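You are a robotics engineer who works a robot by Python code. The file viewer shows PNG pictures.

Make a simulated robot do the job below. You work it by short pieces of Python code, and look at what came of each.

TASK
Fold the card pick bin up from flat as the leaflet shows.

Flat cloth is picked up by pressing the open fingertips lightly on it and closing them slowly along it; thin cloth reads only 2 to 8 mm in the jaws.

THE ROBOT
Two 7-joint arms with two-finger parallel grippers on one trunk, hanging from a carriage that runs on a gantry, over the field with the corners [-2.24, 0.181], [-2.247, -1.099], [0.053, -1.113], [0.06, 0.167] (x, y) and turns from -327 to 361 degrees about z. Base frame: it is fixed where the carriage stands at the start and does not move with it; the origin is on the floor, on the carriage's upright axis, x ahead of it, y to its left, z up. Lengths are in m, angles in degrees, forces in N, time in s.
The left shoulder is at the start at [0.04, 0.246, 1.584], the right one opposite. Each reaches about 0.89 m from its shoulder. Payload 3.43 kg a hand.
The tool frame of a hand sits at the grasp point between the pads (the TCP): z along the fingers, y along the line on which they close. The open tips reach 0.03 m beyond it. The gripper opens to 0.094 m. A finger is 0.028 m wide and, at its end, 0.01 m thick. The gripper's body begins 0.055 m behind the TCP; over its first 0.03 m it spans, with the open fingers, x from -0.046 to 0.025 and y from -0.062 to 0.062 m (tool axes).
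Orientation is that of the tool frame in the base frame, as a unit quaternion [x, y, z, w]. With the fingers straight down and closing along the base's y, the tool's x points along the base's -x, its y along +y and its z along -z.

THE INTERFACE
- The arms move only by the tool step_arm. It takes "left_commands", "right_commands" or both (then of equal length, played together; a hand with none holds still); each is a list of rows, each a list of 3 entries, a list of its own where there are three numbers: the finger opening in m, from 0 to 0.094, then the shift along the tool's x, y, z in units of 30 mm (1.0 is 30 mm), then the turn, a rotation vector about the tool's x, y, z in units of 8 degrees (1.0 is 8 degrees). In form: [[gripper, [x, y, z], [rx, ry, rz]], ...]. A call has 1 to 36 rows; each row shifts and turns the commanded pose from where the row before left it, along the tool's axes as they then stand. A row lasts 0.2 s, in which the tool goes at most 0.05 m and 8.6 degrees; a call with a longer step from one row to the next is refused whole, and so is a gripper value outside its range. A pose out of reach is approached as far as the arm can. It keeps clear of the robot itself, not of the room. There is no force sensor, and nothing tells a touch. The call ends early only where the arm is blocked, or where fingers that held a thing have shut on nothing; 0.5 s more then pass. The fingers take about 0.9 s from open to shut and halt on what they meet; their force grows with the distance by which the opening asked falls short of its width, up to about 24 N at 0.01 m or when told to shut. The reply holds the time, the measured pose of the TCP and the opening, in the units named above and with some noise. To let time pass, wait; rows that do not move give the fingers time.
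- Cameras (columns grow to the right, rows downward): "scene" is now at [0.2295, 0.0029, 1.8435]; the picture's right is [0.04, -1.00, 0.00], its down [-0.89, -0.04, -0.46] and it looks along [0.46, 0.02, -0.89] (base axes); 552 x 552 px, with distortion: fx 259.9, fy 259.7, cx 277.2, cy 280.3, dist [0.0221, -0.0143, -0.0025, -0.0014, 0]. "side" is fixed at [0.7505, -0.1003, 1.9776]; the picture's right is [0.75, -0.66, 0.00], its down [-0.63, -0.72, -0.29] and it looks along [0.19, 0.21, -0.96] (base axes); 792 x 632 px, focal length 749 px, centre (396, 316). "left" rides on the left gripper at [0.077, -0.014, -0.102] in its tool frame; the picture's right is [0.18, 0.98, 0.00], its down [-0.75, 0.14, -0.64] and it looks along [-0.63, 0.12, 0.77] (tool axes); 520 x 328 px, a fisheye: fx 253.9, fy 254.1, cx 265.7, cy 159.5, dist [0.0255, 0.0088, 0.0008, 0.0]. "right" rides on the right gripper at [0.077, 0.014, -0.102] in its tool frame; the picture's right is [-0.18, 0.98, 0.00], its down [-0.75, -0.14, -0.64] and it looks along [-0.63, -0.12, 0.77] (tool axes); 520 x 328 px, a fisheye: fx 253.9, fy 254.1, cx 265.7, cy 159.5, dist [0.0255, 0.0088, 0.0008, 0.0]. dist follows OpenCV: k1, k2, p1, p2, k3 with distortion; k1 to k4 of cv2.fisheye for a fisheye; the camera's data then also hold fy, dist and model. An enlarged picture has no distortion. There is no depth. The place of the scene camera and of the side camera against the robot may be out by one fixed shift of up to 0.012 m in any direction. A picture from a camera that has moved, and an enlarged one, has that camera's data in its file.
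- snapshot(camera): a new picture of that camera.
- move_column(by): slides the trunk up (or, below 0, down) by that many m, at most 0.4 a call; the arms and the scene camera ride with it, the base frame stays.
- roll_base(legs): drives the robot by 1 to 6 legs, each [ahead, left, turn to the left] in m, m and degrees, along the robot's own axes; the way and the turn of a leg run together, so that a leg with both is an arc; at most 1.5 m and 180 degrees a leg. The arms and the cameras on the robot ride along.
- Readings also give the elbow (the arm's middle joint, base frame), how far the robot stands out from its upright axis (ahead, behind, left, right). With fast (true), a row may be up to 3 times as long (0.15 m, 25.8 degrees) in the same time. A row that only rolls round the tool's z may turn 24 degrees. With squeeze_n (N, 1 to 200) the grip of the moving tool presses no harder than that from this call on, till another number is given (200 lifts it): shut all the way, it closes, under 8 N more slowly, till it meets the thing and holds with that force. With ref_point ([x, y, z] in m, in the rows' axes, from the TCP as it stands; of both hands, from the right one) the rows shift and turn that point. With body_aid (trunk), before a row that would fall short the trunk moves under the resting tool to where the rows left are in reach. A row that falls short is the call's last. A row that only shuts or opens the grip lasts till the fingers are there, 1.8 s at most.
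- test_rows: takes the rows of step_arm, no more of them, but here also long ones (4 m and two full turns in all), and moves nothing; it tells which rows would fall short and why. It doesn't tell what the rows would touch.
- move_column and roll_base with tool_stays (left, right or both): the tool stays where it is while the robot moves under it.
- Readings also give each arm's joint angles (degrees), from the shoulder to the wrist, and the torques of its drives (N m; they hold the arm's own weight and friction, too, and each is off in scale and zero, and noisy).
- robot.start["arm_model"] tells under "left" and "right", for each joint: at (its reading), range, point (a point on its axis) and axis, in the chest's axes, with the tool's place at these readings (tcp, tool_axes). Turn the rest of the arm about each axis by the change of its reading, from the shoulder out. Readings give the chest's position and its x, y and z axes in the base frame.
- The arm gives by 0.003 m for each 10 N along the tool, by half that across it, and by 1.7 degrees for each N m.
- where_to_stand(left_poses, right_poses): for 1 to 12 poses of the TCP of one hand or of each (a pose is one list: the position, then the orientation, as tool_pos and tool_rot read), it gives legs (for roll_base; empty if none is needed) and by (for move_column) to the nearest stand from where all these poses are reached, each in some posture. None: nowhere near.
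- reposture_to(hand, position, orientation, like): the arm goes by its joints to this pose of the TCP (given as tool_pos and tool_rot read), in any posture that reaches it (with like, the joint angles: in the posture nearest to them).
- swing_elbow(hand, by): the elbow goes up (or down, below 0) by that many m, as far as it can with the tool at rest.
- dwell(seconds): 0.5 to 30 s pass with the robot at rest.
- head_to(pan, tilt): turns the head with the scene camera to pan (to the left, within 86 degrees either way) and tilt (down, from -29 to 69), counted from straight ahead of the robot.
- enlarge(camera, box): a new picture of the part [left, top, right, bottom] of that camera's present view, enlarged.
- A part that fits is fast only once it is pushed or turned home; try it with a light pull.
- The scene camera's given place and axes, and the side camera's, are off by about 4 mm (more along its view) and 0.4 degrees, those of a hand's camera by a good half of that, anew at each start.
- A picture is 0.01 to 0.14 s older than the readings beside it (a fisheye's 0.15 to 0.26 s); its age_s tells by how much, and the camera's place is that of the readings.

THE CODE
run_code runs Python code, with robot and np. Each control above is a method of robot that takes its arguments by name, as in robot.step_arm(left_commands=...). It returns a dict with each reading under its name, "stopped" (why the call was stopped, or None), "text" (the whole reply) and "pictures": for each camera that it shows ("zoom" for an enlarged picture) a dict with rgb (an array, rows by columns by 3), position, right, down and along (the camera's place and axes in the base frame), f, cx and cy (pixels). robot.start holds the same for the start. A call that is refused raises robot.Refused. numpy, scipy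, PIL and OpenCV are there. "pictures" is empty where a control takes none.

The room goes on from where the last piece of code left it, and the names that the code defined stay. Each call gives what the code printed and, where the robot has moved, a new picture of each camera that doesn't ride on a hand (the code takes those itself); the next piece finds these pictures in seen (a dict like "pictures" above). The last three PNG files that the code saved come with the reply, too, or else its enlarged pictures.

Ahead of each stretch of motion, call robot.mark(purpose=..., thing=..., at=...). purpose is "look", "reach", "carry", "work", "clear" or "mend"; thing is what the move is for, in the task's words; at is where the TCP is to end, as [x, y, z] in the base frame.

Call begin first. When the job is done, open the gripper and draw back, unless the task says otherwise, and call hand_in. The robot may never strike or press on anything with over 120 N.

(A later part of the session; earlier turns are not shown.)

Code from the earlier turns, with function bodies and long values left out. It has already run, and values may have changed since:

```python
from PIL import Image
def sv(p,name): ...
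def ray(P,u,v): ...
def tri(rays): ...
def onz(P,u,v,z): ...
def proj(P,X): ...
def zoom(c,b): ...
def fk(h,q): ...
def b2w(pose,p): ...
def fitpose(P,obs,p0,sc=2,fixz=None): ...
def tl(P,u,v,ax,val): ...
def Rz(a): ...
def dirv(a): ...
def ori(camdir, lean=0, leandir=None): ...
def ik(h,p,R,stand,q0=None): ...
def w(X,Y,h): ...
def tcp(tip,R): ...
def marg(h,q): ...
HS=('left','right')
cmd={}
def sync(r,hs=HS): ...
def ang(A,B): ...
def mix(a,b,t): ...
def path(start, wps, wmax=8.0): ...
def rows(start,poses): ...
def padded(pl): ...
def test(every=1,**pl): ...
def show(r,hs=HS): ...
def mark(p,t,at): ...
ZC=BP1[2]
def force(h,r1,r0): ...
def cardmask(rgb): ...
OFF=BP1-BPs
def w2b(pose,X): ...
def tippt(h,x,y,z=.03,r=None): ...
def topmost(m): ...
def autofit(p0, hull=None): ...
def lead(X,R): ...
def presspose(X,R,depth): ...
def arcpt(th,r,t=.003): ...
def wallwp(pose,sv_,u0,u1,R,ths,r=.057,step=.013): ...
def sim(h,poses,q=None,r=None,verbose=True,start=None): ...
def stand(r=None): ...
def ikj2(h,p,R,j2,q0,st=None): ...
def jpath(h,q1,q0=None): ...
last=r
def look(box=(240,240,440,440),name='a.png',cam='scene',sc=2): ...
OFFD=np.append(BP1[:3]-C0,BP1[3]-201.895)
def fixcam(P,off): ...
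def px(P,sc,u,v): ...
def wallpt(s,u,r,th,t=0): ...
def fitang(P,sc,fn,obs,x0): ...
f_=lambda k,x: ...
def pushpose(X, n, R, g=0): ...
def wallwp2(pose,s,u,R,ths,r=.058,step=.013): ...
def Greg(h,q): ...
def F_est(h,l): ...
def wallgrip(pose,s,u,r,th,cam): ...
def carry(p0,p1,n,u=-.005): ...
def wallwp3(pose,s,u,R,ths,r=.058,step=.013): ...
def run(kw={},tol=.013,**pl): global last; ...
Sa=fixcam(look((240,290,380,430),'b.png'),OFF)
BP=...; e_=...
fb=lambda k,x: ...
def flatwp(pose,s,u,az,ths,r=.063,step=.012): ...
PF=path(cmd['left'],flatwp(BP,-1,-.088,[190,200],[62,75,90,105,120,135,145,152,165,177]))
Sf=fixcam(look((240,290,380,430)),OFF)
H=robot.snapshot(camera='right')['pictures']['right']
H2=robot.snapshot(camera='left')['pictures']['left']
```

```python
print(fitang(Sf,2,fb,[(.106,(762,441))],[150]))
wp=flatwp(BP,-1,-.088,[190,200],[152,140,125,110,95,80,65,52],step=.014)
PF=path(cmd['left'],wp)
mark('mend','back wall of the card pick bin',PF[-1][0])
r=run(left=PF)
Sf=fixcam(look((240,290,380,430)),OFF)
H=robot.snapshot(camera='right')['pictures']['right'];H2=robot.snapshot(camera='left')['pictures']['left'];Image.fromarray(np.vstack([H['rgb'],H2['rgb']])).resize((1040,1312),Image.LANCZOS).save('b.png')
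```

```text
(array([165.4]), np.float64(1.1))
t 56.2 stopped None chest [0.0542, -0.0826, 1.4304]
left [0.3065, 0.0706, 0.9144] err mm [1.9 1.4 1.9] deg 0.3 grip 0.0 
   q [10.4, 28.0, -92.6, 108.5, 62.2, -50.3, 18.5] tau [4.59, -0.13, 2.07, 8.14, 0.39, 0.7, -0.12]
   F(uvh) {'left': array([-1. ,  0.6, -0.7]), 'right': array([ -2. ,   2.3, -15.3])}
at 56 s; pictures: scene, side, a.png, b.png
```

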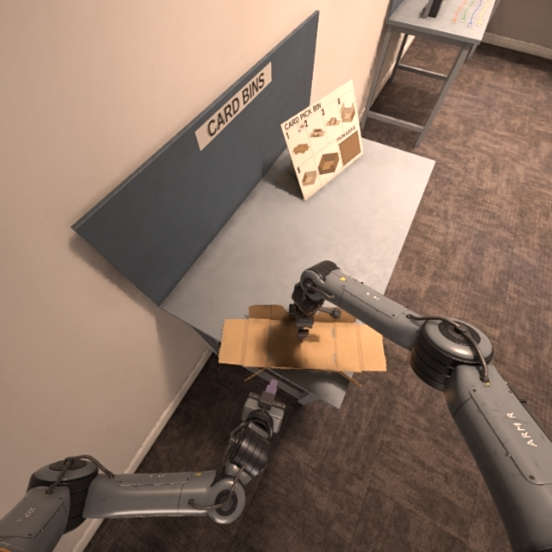

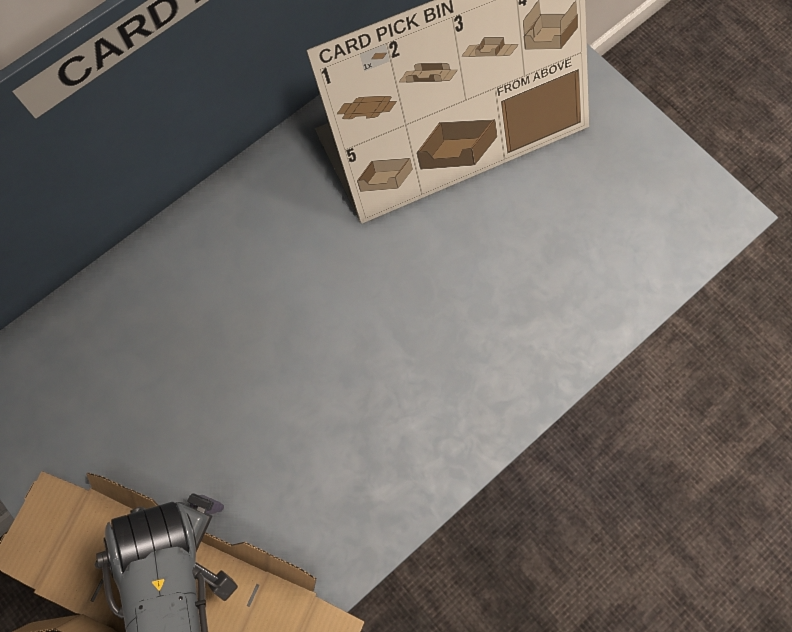

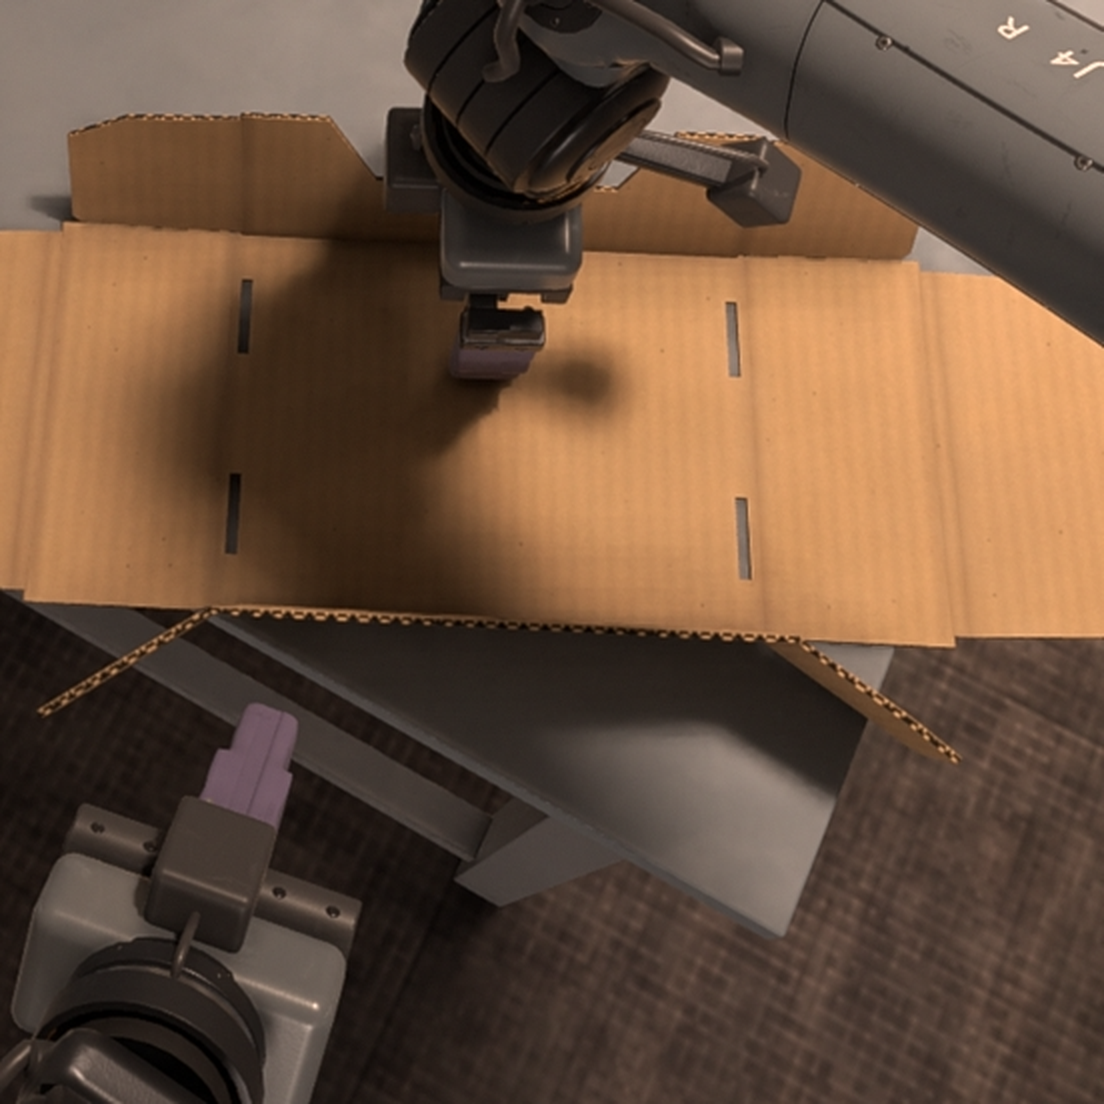

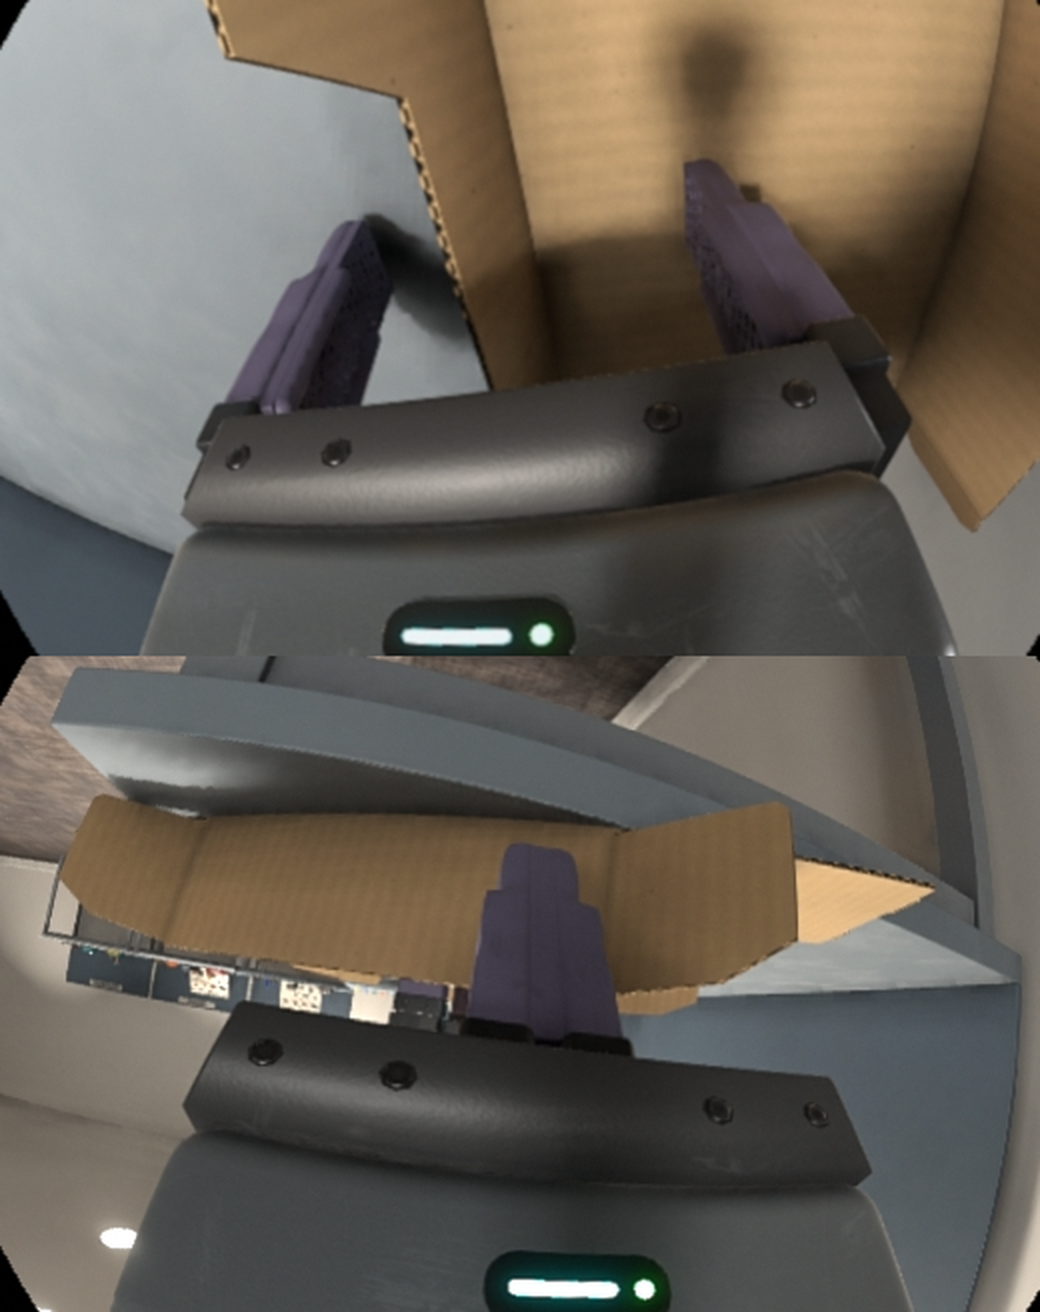

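```python
def earpt(su,sv_,s,r,thw,psi,t=0):
    a=np.radians(thw);p=np.radians(psi)
    er=np.array([0,sv_*np.cos(a),np.sin(a)]);ni=np.array([0,-sv_*np.sin(a),np.cos(a)]);eu=np.array([su,0,0.])
    es=eu*np.cos(p)+ni*np.sin(p);n=eu*np.sin(p)-ni*np.cos(p)
    return np.array([su*.1045,sv_*.0765,-.0012])+r*er+s*es+t*n,n
print('back',fitang(Sf,2,fb,[(-.106,(212,612)),(.106,(799,639))],[80]))
print('ears',fitang(Sf,2,lambda k,x:earpt(k,-1,.072,.0545,81,x[0])[0],[(-1,(41,713))],[-30]),fitang(Sf,2,lambda k,x:earpt(k,-1,.072,.0545,81,x[0])[0],[(1,(957,760))],[-30]))
def earwp(pose,su,sv_,th0,psis,azf,step=.014,gap=0,ln=30):
    o=[]
    for psi in psis:
        s=np.interp(psi,[60,130],[.056,.05]);r=np.interp(psi,[0,120],[.032,.024])
        thw=th0+.162*max(psi,0)*(r/s)*np.cos(np.radians(psi));X,n=earpt(su,sv_,s,r,thw,psi,.0015+gap);R=ori(azf(psi),ln)
        o.append((pushpose(b2w(pose,X),Rz(pose[3])@n,R),R,0,step,.006))
    return o
def lw(X,R,step=.03,bl=.02,g=0): return (lead(b2w(BP,X),R),R,g,step,bl)
sync(last,['left'])
azb=lambda p:np.interp(p,[-40,160],[185,108]);azf=lambda p:np.interp(p,[0,160],[108,130])
PE1=path(cmd['left'],earwp(BP,-1,-1,81,[-35],azb,gap=.012,step=.02,ln=35)+earwp(BP,-1,-1,81,[-15,10,35,60,85,105,125,145,160],azb))
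PE2=path(PE1[-1],earwp(BP,-1,-1,81,[135,110,88],lambda p:108,step=.022)+[lw([-.196,.05,.03],ori(108,30)),lw([-.196,.128,.03],ori(108,30),bl=.015),lw([-.158,.128,.03],ori(108,30),step=.02,bl=.01)]+earwp(BP,-1,1,68,[0,20,40,60,80,100,120,140,160],azf))
test(left=PE1);test(every=2,left=PE1+PE2)
```

```text
back (array([80.1]), np.float64(2.4))
ears (array([-33.3]), np.float64(0.1)) (array([-32.9]), np.float64(1.3))
18 rows: every row is in reach
43 rows: every row is in reach
at 56 s; pictures: scene, side
```

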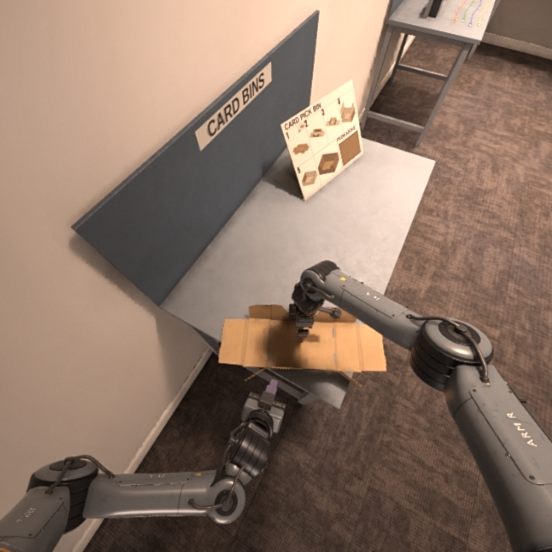

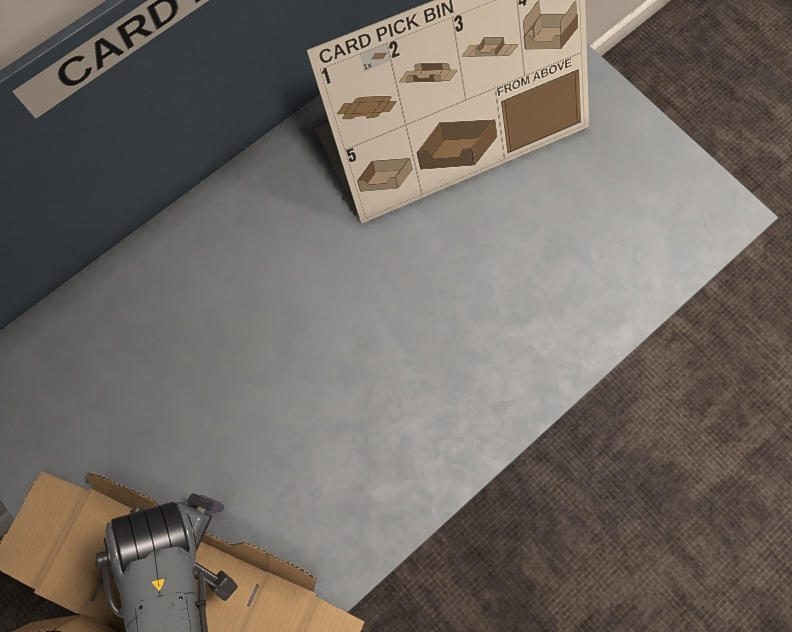

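```python
from scipy.spatial import cKDTree
def boxpts(x,y,z,d=.006):
    g=np.meshgrid(*[np.linspace(a,b,max(2,int((b-a)/d)+2)) for a,b in(x,y,z)],indexing='ij');P=np.stack(g,-1);m=np.ones(P.shape[:3],bool);m[1:-1,1:-1,1:-1]=False;return P[m]
def sph(c,r,n=200):
    i=np.arange(n)+.5;ph=np.arccos(1-2*i/n);t=np.pi*(1+5**.5)*i;return np.array(c)+r*np.stack([np.cos(t)*np.sin(ph),np.sin(t)*np.sin(ph),np.cos(ph)],1)
def handpts(h,pose,fingers=True,body=True):
    g=pose[2]/2;o=[]
    if fingers:
        for s in(-1,1): o+=[boxpts((-.0135,.0135),(g,g+.01),(.01,.03))*[1,s,1],boxpts((-.014,.014),(g,g+.017),(-.055,.01))*[1,s,1]]
    if body: o+=[boxpts((-.022,.025),(-.056,.056),(-.115,-.055)),boxpts((-.046,-.02),(-.018,.018),(-.09,-.055)),sph([0,0,-.135],.042),sph([0,0,-.19],.06,400),sph([.084,.015*(1 if h=='right' else -1),-.11],.019,80)]
    return np.vstack(o)@pose[1].T+pose[0]
def hh(PL,PR):
    pl,n=padded({'l':PL,'r':PR});d=[cKDTree(handpts('left',a)).query(handpts('right',b))[0].min() for a,b in zip(pl['l'],pl['r'])];print('hand gap',round(min(d),3),'at row',int(np.argmin(d))+1,'of',n)
def lowest(h,P): print('lowest',np.array([handpts(h,p)[:,2].min()-ZC for p in P]).round(3))
hh(PE1,[cmd['right']]);hh(PE2,[cmd['right']]);lowest('left',PE1+PE2)
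mark('work','left ear of the back wall',PE1[-1][0])
r=run(left=PE1)
Sf=fixcam(look((230,280,370,420)),OFF)
def hands(name='b.png'):
    H=robot.snapshot(camera='left')['pictures']['left'];H2=robot.snapshot(camera='right')['pictures']['right'];Image.fromarray(np.vstack([H['rgb'],H2['rgb']])).resize((1040,1312),Image.LANCZOS).save(name);return H,H2
HL,HR=hands()
```

```text
hand gap 0.054 at row 18 of 18
hand gap 0.014 at row 25 of 25
lowest [0.023 0.016 0.01  0.012 0.014 0.015 0.017 0.018 0.018 0.018 0.019 0.019 0.019 0.02  0.02  0.02  0.02  0.019 0.02  0.02  0.019 0.019 0.018 0.017 0.017 0.016
 0.016 0.016 0.016 0.016 0.016 0.018 0.021 0.023 0.025 0.027 0.029 0.029 0.029 0.028 0.026 0.024 0.021]
t 60.1 stopped None chest [0.0527, -0.0824, 1.4293]
left [0.3909, 0.0938, 0.906] err mm [-1.9 -2.2  1.3] deg 0.43 grip 0.0 
   q [41.0, 28.4, -74.8, 88.7, -55.6, -16.8, 31.1] tau [15.85, -0.15, 6.57, 5.35, 0.36, 0.72, -0.04]
   F(uvh) {'left': array([ 0.5, -0.4, -1.2]), 'right': array([ -1.9,   2.7, -15.4])}
at 60 s; pictures: scene, side, a.png, b.png
```

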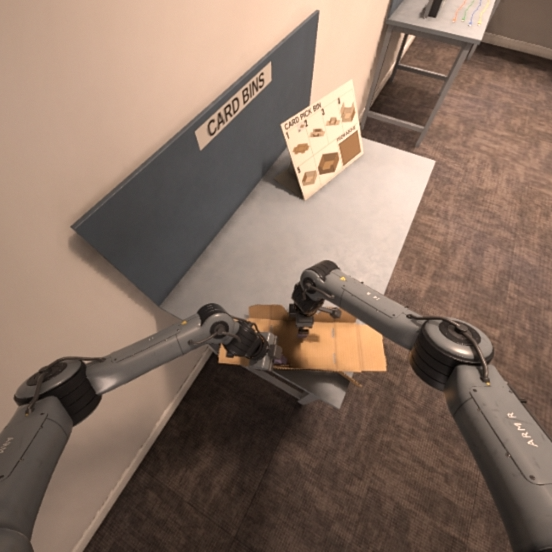

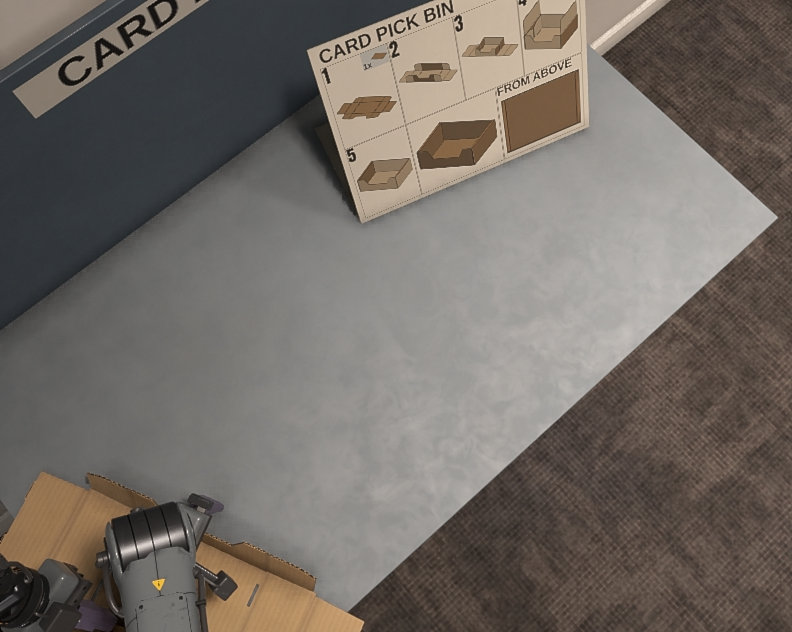

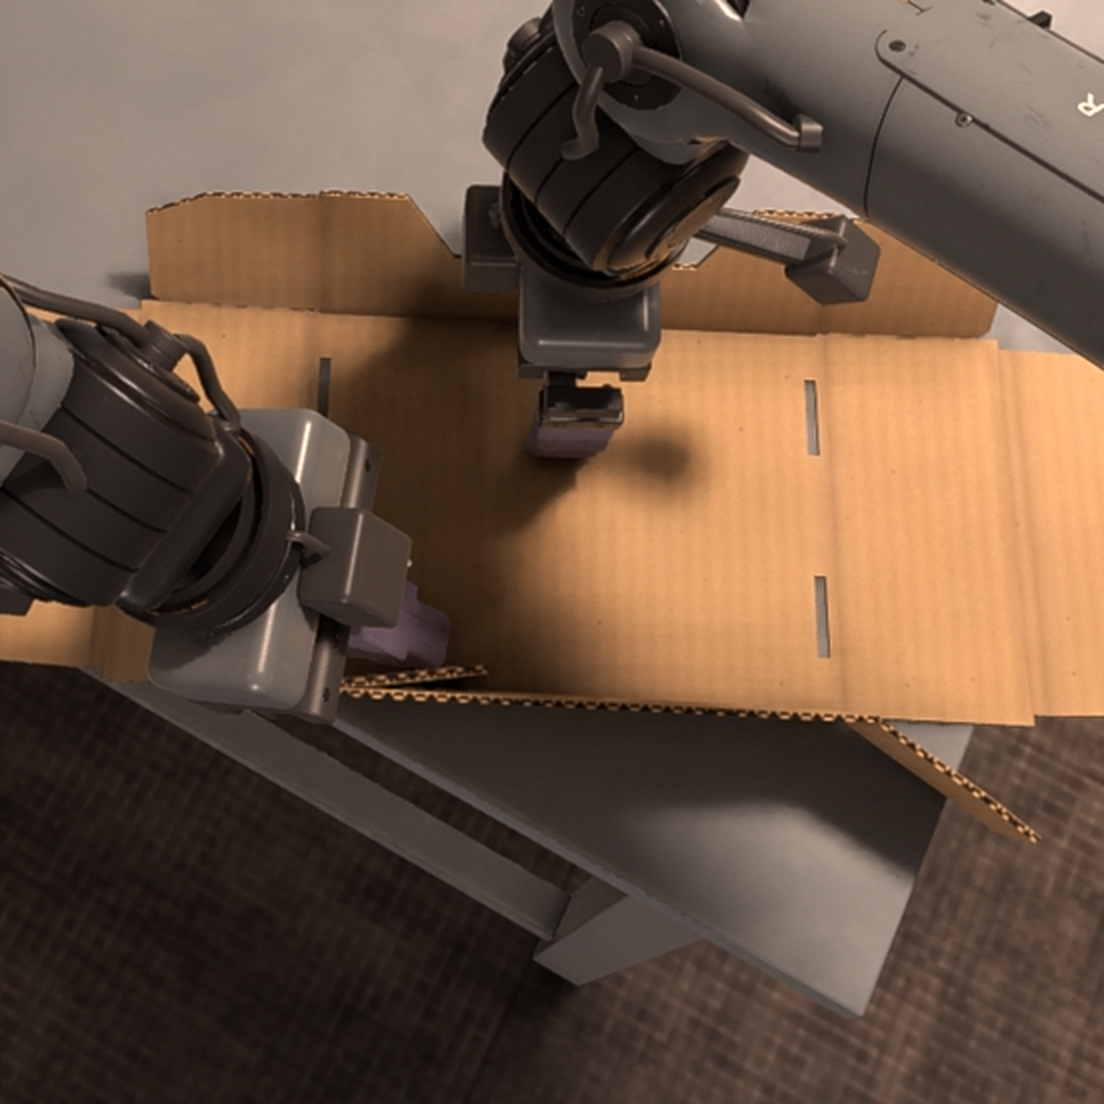

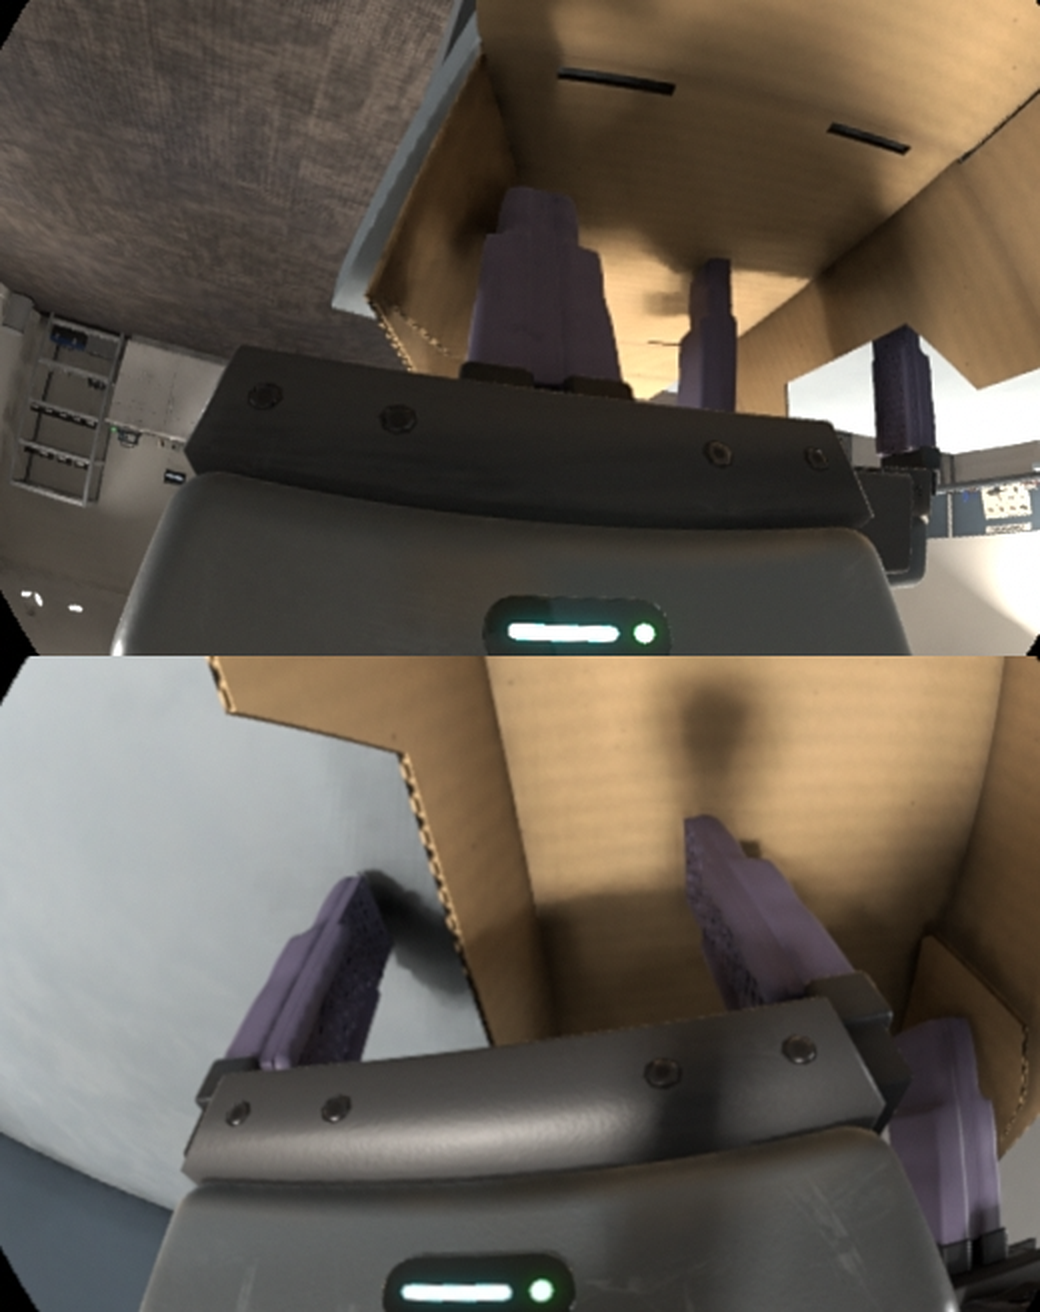

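```python
def earwp(pose,su,sv_,th0,psis,azf,step=.014,gap=0,ln=30):
    o=[]
    for psi in psis:
        s=np.interp(psi,[60,130],[.056,.048]);r=np.interp(psi,[0,120],[.032,.024])
        X,n=earpt(su,sv_,s,r,th0,psi,.0015+gap);R=ori(azf(psi),ln(psi) if callable(ln) else ln)
        o.append((pushpose(b2w(pose,X),Rz(pose[3])@n,R),R,0,step,.006))
    return o
sync(last,['left'])
PE2a=path(cmd['left'],earwp(BP,-1,-1,81,[140,115,90],lambda p:108,step=.022)+[lw([-.196,.05,.03],ori(108,30)),lw([-.196,.128,.03],ori(108,30),bl=.015),lw([-.160,.128,.03],ori(108,30),step=.02)])
PE2=path(PE2a[-1],earwp(BP,-1,1,68,[0,20,40,60,80,100,120,140,155,168],azf,ln=lambda p:np.interp(p,[0,130],[30,36])))
hh(PE2,[cmd['right']]);test(left=PE2a+PE2)
mark('work','left ear of the front wall',PE2[-1][0])
r=run(left=PE2a+PE2)
Sf=fixcam(look((230,280,370,420)),OFF);HL,HR=hands()
```

```text
hand gap 0.017 at row 14 of 14
26 rows: every row is in reach
t 65.7 stopped None chest [0.0523, -0.0831, 1.4312]
left [0.4995, 0.145, 0.9004] err mm [-0.1  0.2 -0.9] deg 0.17 grip 0.0 
   q [40.5, 22.6, -66.5, 71.4, -46.0, -13.3, 33.9] tau [18.6, 0.49, 6.53, 5.82, 0.85, 0.51, -0.14]
   F(uvh) {'left': array([ 0.1,  1.1, -0.8]), 'right': array([ -1.8,   2.2, -15.1])}
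at 66 s; pictures: scene, side, a.png, b.png
```

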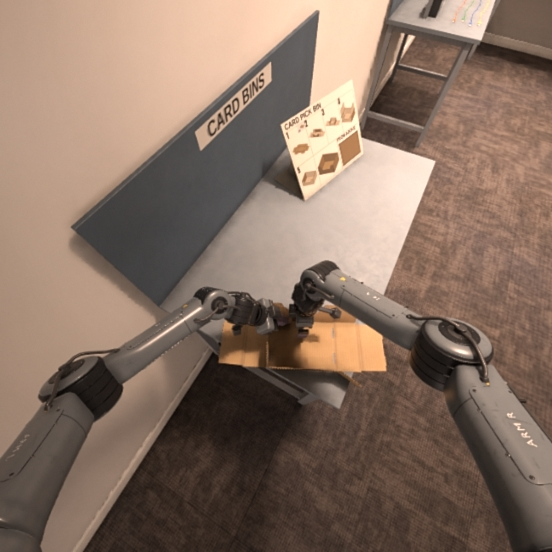

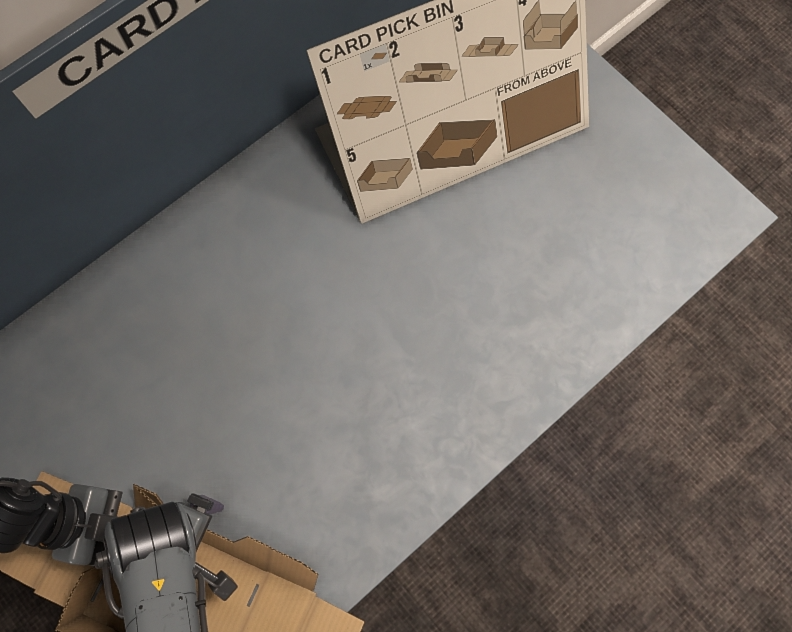

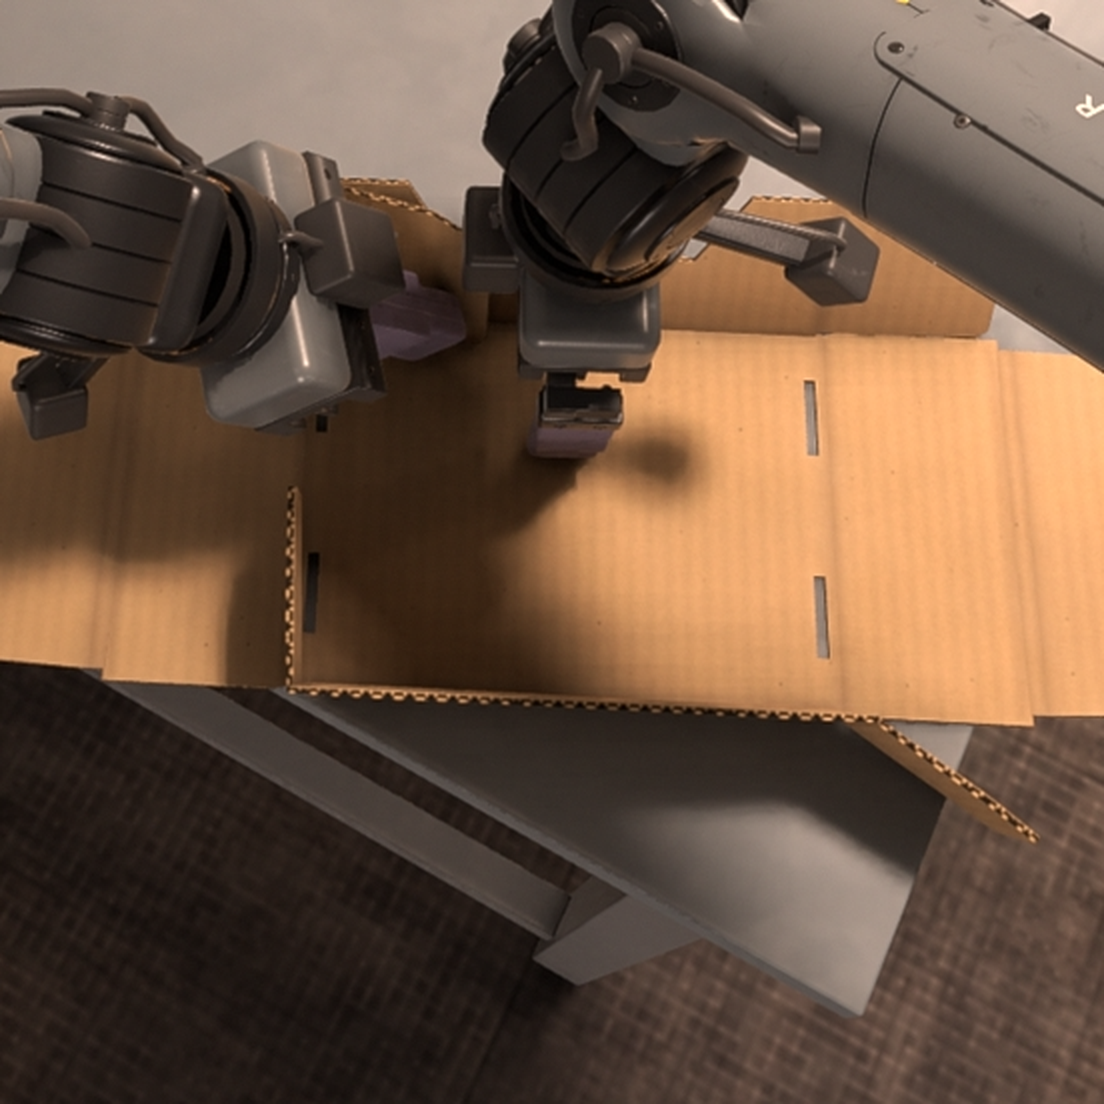

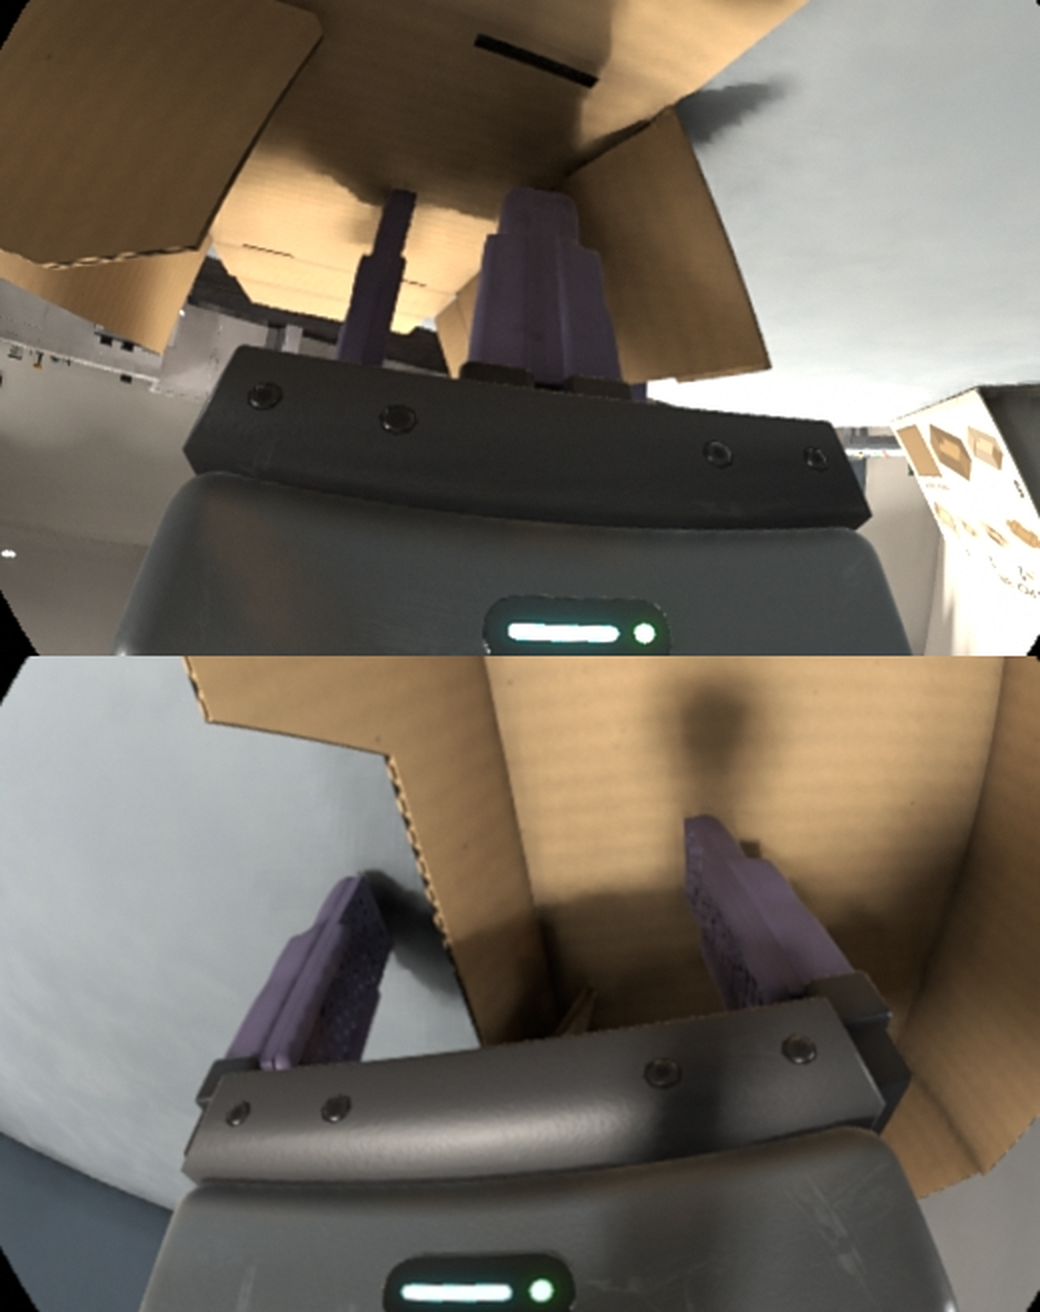

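```python
sync(last,['left'])
RL=ori(150,10);pl_=presspose(b2w(BP,[-.032,-.005,0]),RL,.0045)
PL=path(cmd['left'],earwp(BP,-1,1,66,[140,112,84],azf,step=.02,ln=32)+[lw([-.128,.03,.112],ori(135,26),bl=.03),(pl_+[0,0,.115]+Rz(BP[3])@[-.01,0,0],RL,.04,.035,.03),(pl_+[0,0,.01],RL,.04,.025,.004),(pl_,RL,.04,.005)])
cr=cmd['right'];Rr=cr[1];U,Vv=dirv(BP[3]),dirv(BP[3]+90)
azbR=lambda p:np.interp(p,[-40,160],[240,300]);azfR=lambda p:np.interp(p,[0,160],[298,280])
PR=path(cr,[(cr[0]+[0,0,.068],Rr,.05,.028,.015),lw([.0,.145,.062],ori(296,8),step=.035,bl=.02),lw([.16,.14,.03],ori(298,30),step=.04)])
PR1=path(PR[-1],earwp(BP,1,1,66,[0,20,40,60,80,100,120,140,155,168],azfR,ln=lambda p:np.interp(p,[0,130],[30,34])))
PR2=path(PR1[-1],earwp(BP,1,1,66,[140,112,84],azfR,step=.022,ln=32)+[lw([.19,-.06,.03],ori(270,30)),lw([.19,-.155,.03],ori(255,32),bl=.015),lw([.145,-.15,.028],ori(243,33),step=.02,bl=.01)]+earwp(BP,1,-1,80,[-33,-15,10,35,60,85,105,125,145,160,170],azbR))
hh(PL,PR);hh([PL[-1]],PR1+PR2)
test(left=PL,right=PR);test(every=2,left=PL,right=PR+PR1+PR2)
def cardpts(thb=80,thf=66,ears=(88,85,-33,0)):
    o=[]
    for u in np.arange(-.105,.106,.005):
        for s_,th,top in((-1,thb,.0725),(1,thf,np.interp(abs(u),[.05,.07],[.039,.0725]))):
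            o+=[wallpt(s_,u,r_,th) for r_ in np.linspace(.005,top,14)]
    for (su,s_,th),ps in zip(((-1,-1,thb),(-1,1,thf),(1,-1,thb),(1,1,thf)),ears):
        for s in np.linspace(0,.072,15): o+=[earpt(su,s_,s,r_,th,ps)[0] for r_ in np.linspace(.005,np.interp(s,[0,.047,.072],[.071,.067,.0545]),13)]
    return b2w(BP,np.array(o))
def gaps(h,P,C): 
    T=cKDTree(C);print(h,'card gap',np.array([T.query(handpts(h,p))[0].min() for p in P]).round(3))
gaps('left',PL,cardpts());gaps('right',PR,cardpts(thf=62));gaps('right',PR2,cardpts(ears=(88,85,-33,85)))
```

```text
hand gap 0.029 at row 1 of 15
hand gap 0.056 at row 45 of 45
15 rows: every row is in reach
54 rows: every row is in reach
left card gap [0.001 0.001 0.001 0.003 0.009 0.029 0.03  0.033 0.047 0.047 0.042 0.04  0.024 0.02  0.017]
right card gap [0.019 0.021 0.032 0.03  0.028 0.017 0.015 0.016 0.02 ]
right card gap [0.001 0.001 0.001 0.011 0.031 0.054 0.061 0.047 0.028 0.02  0.034 0.028 0.023 0.014 0.003 0.001 0.001 0.002 0.008 0.019 0.03  0.037 0.041 0.037 0.03  0.031
 0.029 0.024 0.016 0.006]
at 66 s; pictures: scene, side
```

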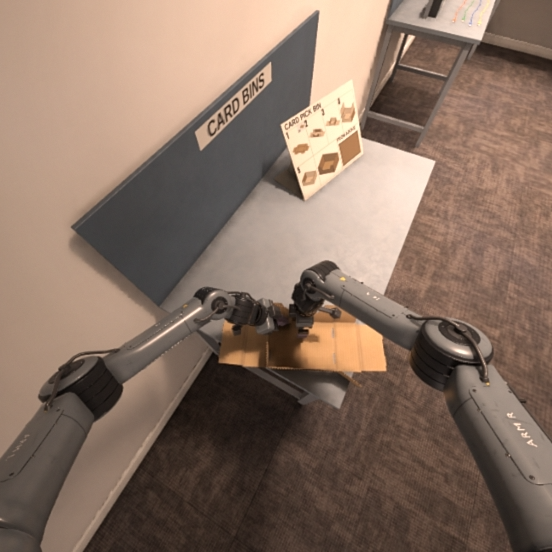

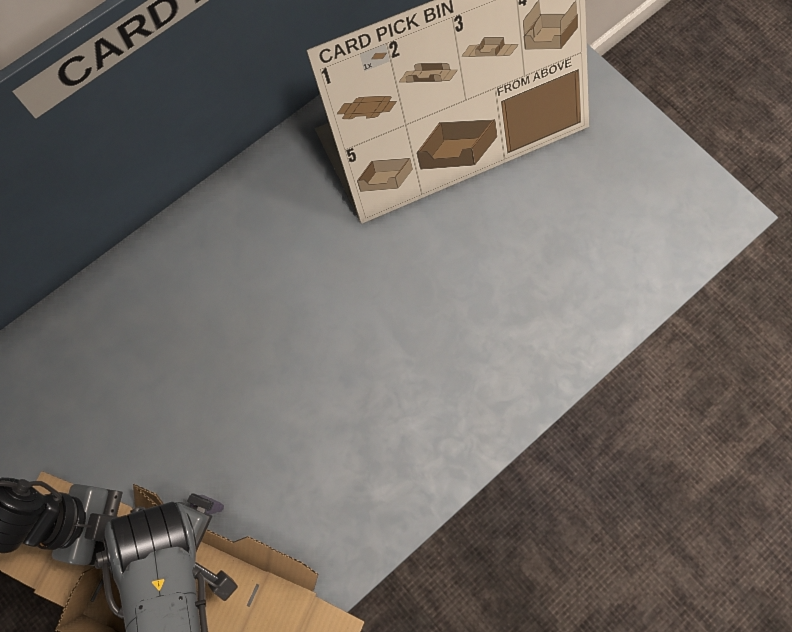

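```python
PR=[cr]*3+path(cr,[(cr[0]+[0,0,.022],Rr,.094,.022,.001),(cr[0]+[0,0,.07],Rr,.05,.03,.015),lw([.0,.145,.062],ori(296,8),step=.04,bl=.02),lw([.16,.14,.03],ori(298,30),step=.045)])
PL=path(cmd['left'],earwp(BP,-1,1,66,[140,112,84],azf,step=.022,ln=32)+[lw([-.128,.03,.112],ori(135,26),step=.02,bl=.03),(pl_+[0,0,.115]+Rz(BP[3])@[-.01,0,0],RL,.04,.022,.03),(pl_+[0,0,.01],RL,.04,.025,.004),(pl_,RL,.04,.005)])
hh(PL,PR);gaps('right',PR,cardpts(thf=62))
pl,n=padded({'l':PL,'r':PR});assert min(cKDTree(handpts('left',a)).query(handpts('right',b))[0].min() for a,b in zip(pl['l'],pl['r']))>.018
mark('reach','floor and right ear of the front wall',PR[-1][0])
r=run(left=PL,right=PR)
Sf=fixcam(look((240,275,390,425)),OFF);HL,HR=hands()
```

```text
hand gap 0.033 at row 1 of 17
right card gap [0.026 0.026 0.026 0.028 0.02  0.032 0.028 0.039 0.017 0.015 0.016 0.02 ]
t 69.6 stopped None chest [0.0524, -0.0828, 1.4299]
left [0.4515, 0.0809, 0.8839] err mm [-2.7  1.9  3.2] deg 0.43 grip 0.0395 
   q [50.8, 10.2, -85.4, 72.8, -61.2, -34.7, 82.5] tau [15.24, -2.27, 4.6, 1.46, 0.69, -0.17, -0.05]
right [0.6865, -0.0577, 0.901] err mm [ 2.2  1.2 -1.5] deg 0.19 grip 0.0 
   q [62.7, 18.3, -93.0, 20.0, -61.3, 31.6, 1.0] tau [21.71, 1.27, 4.16, -0.47, -0.12, 0.45, 0.13]
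   F(uvh) {'left': array([  2.4,   4.2, -14.8]), 'right': array([-0.6, -0.3, -0.5])}
at 70 s; pictures: scene, side, a.png, b.png
```

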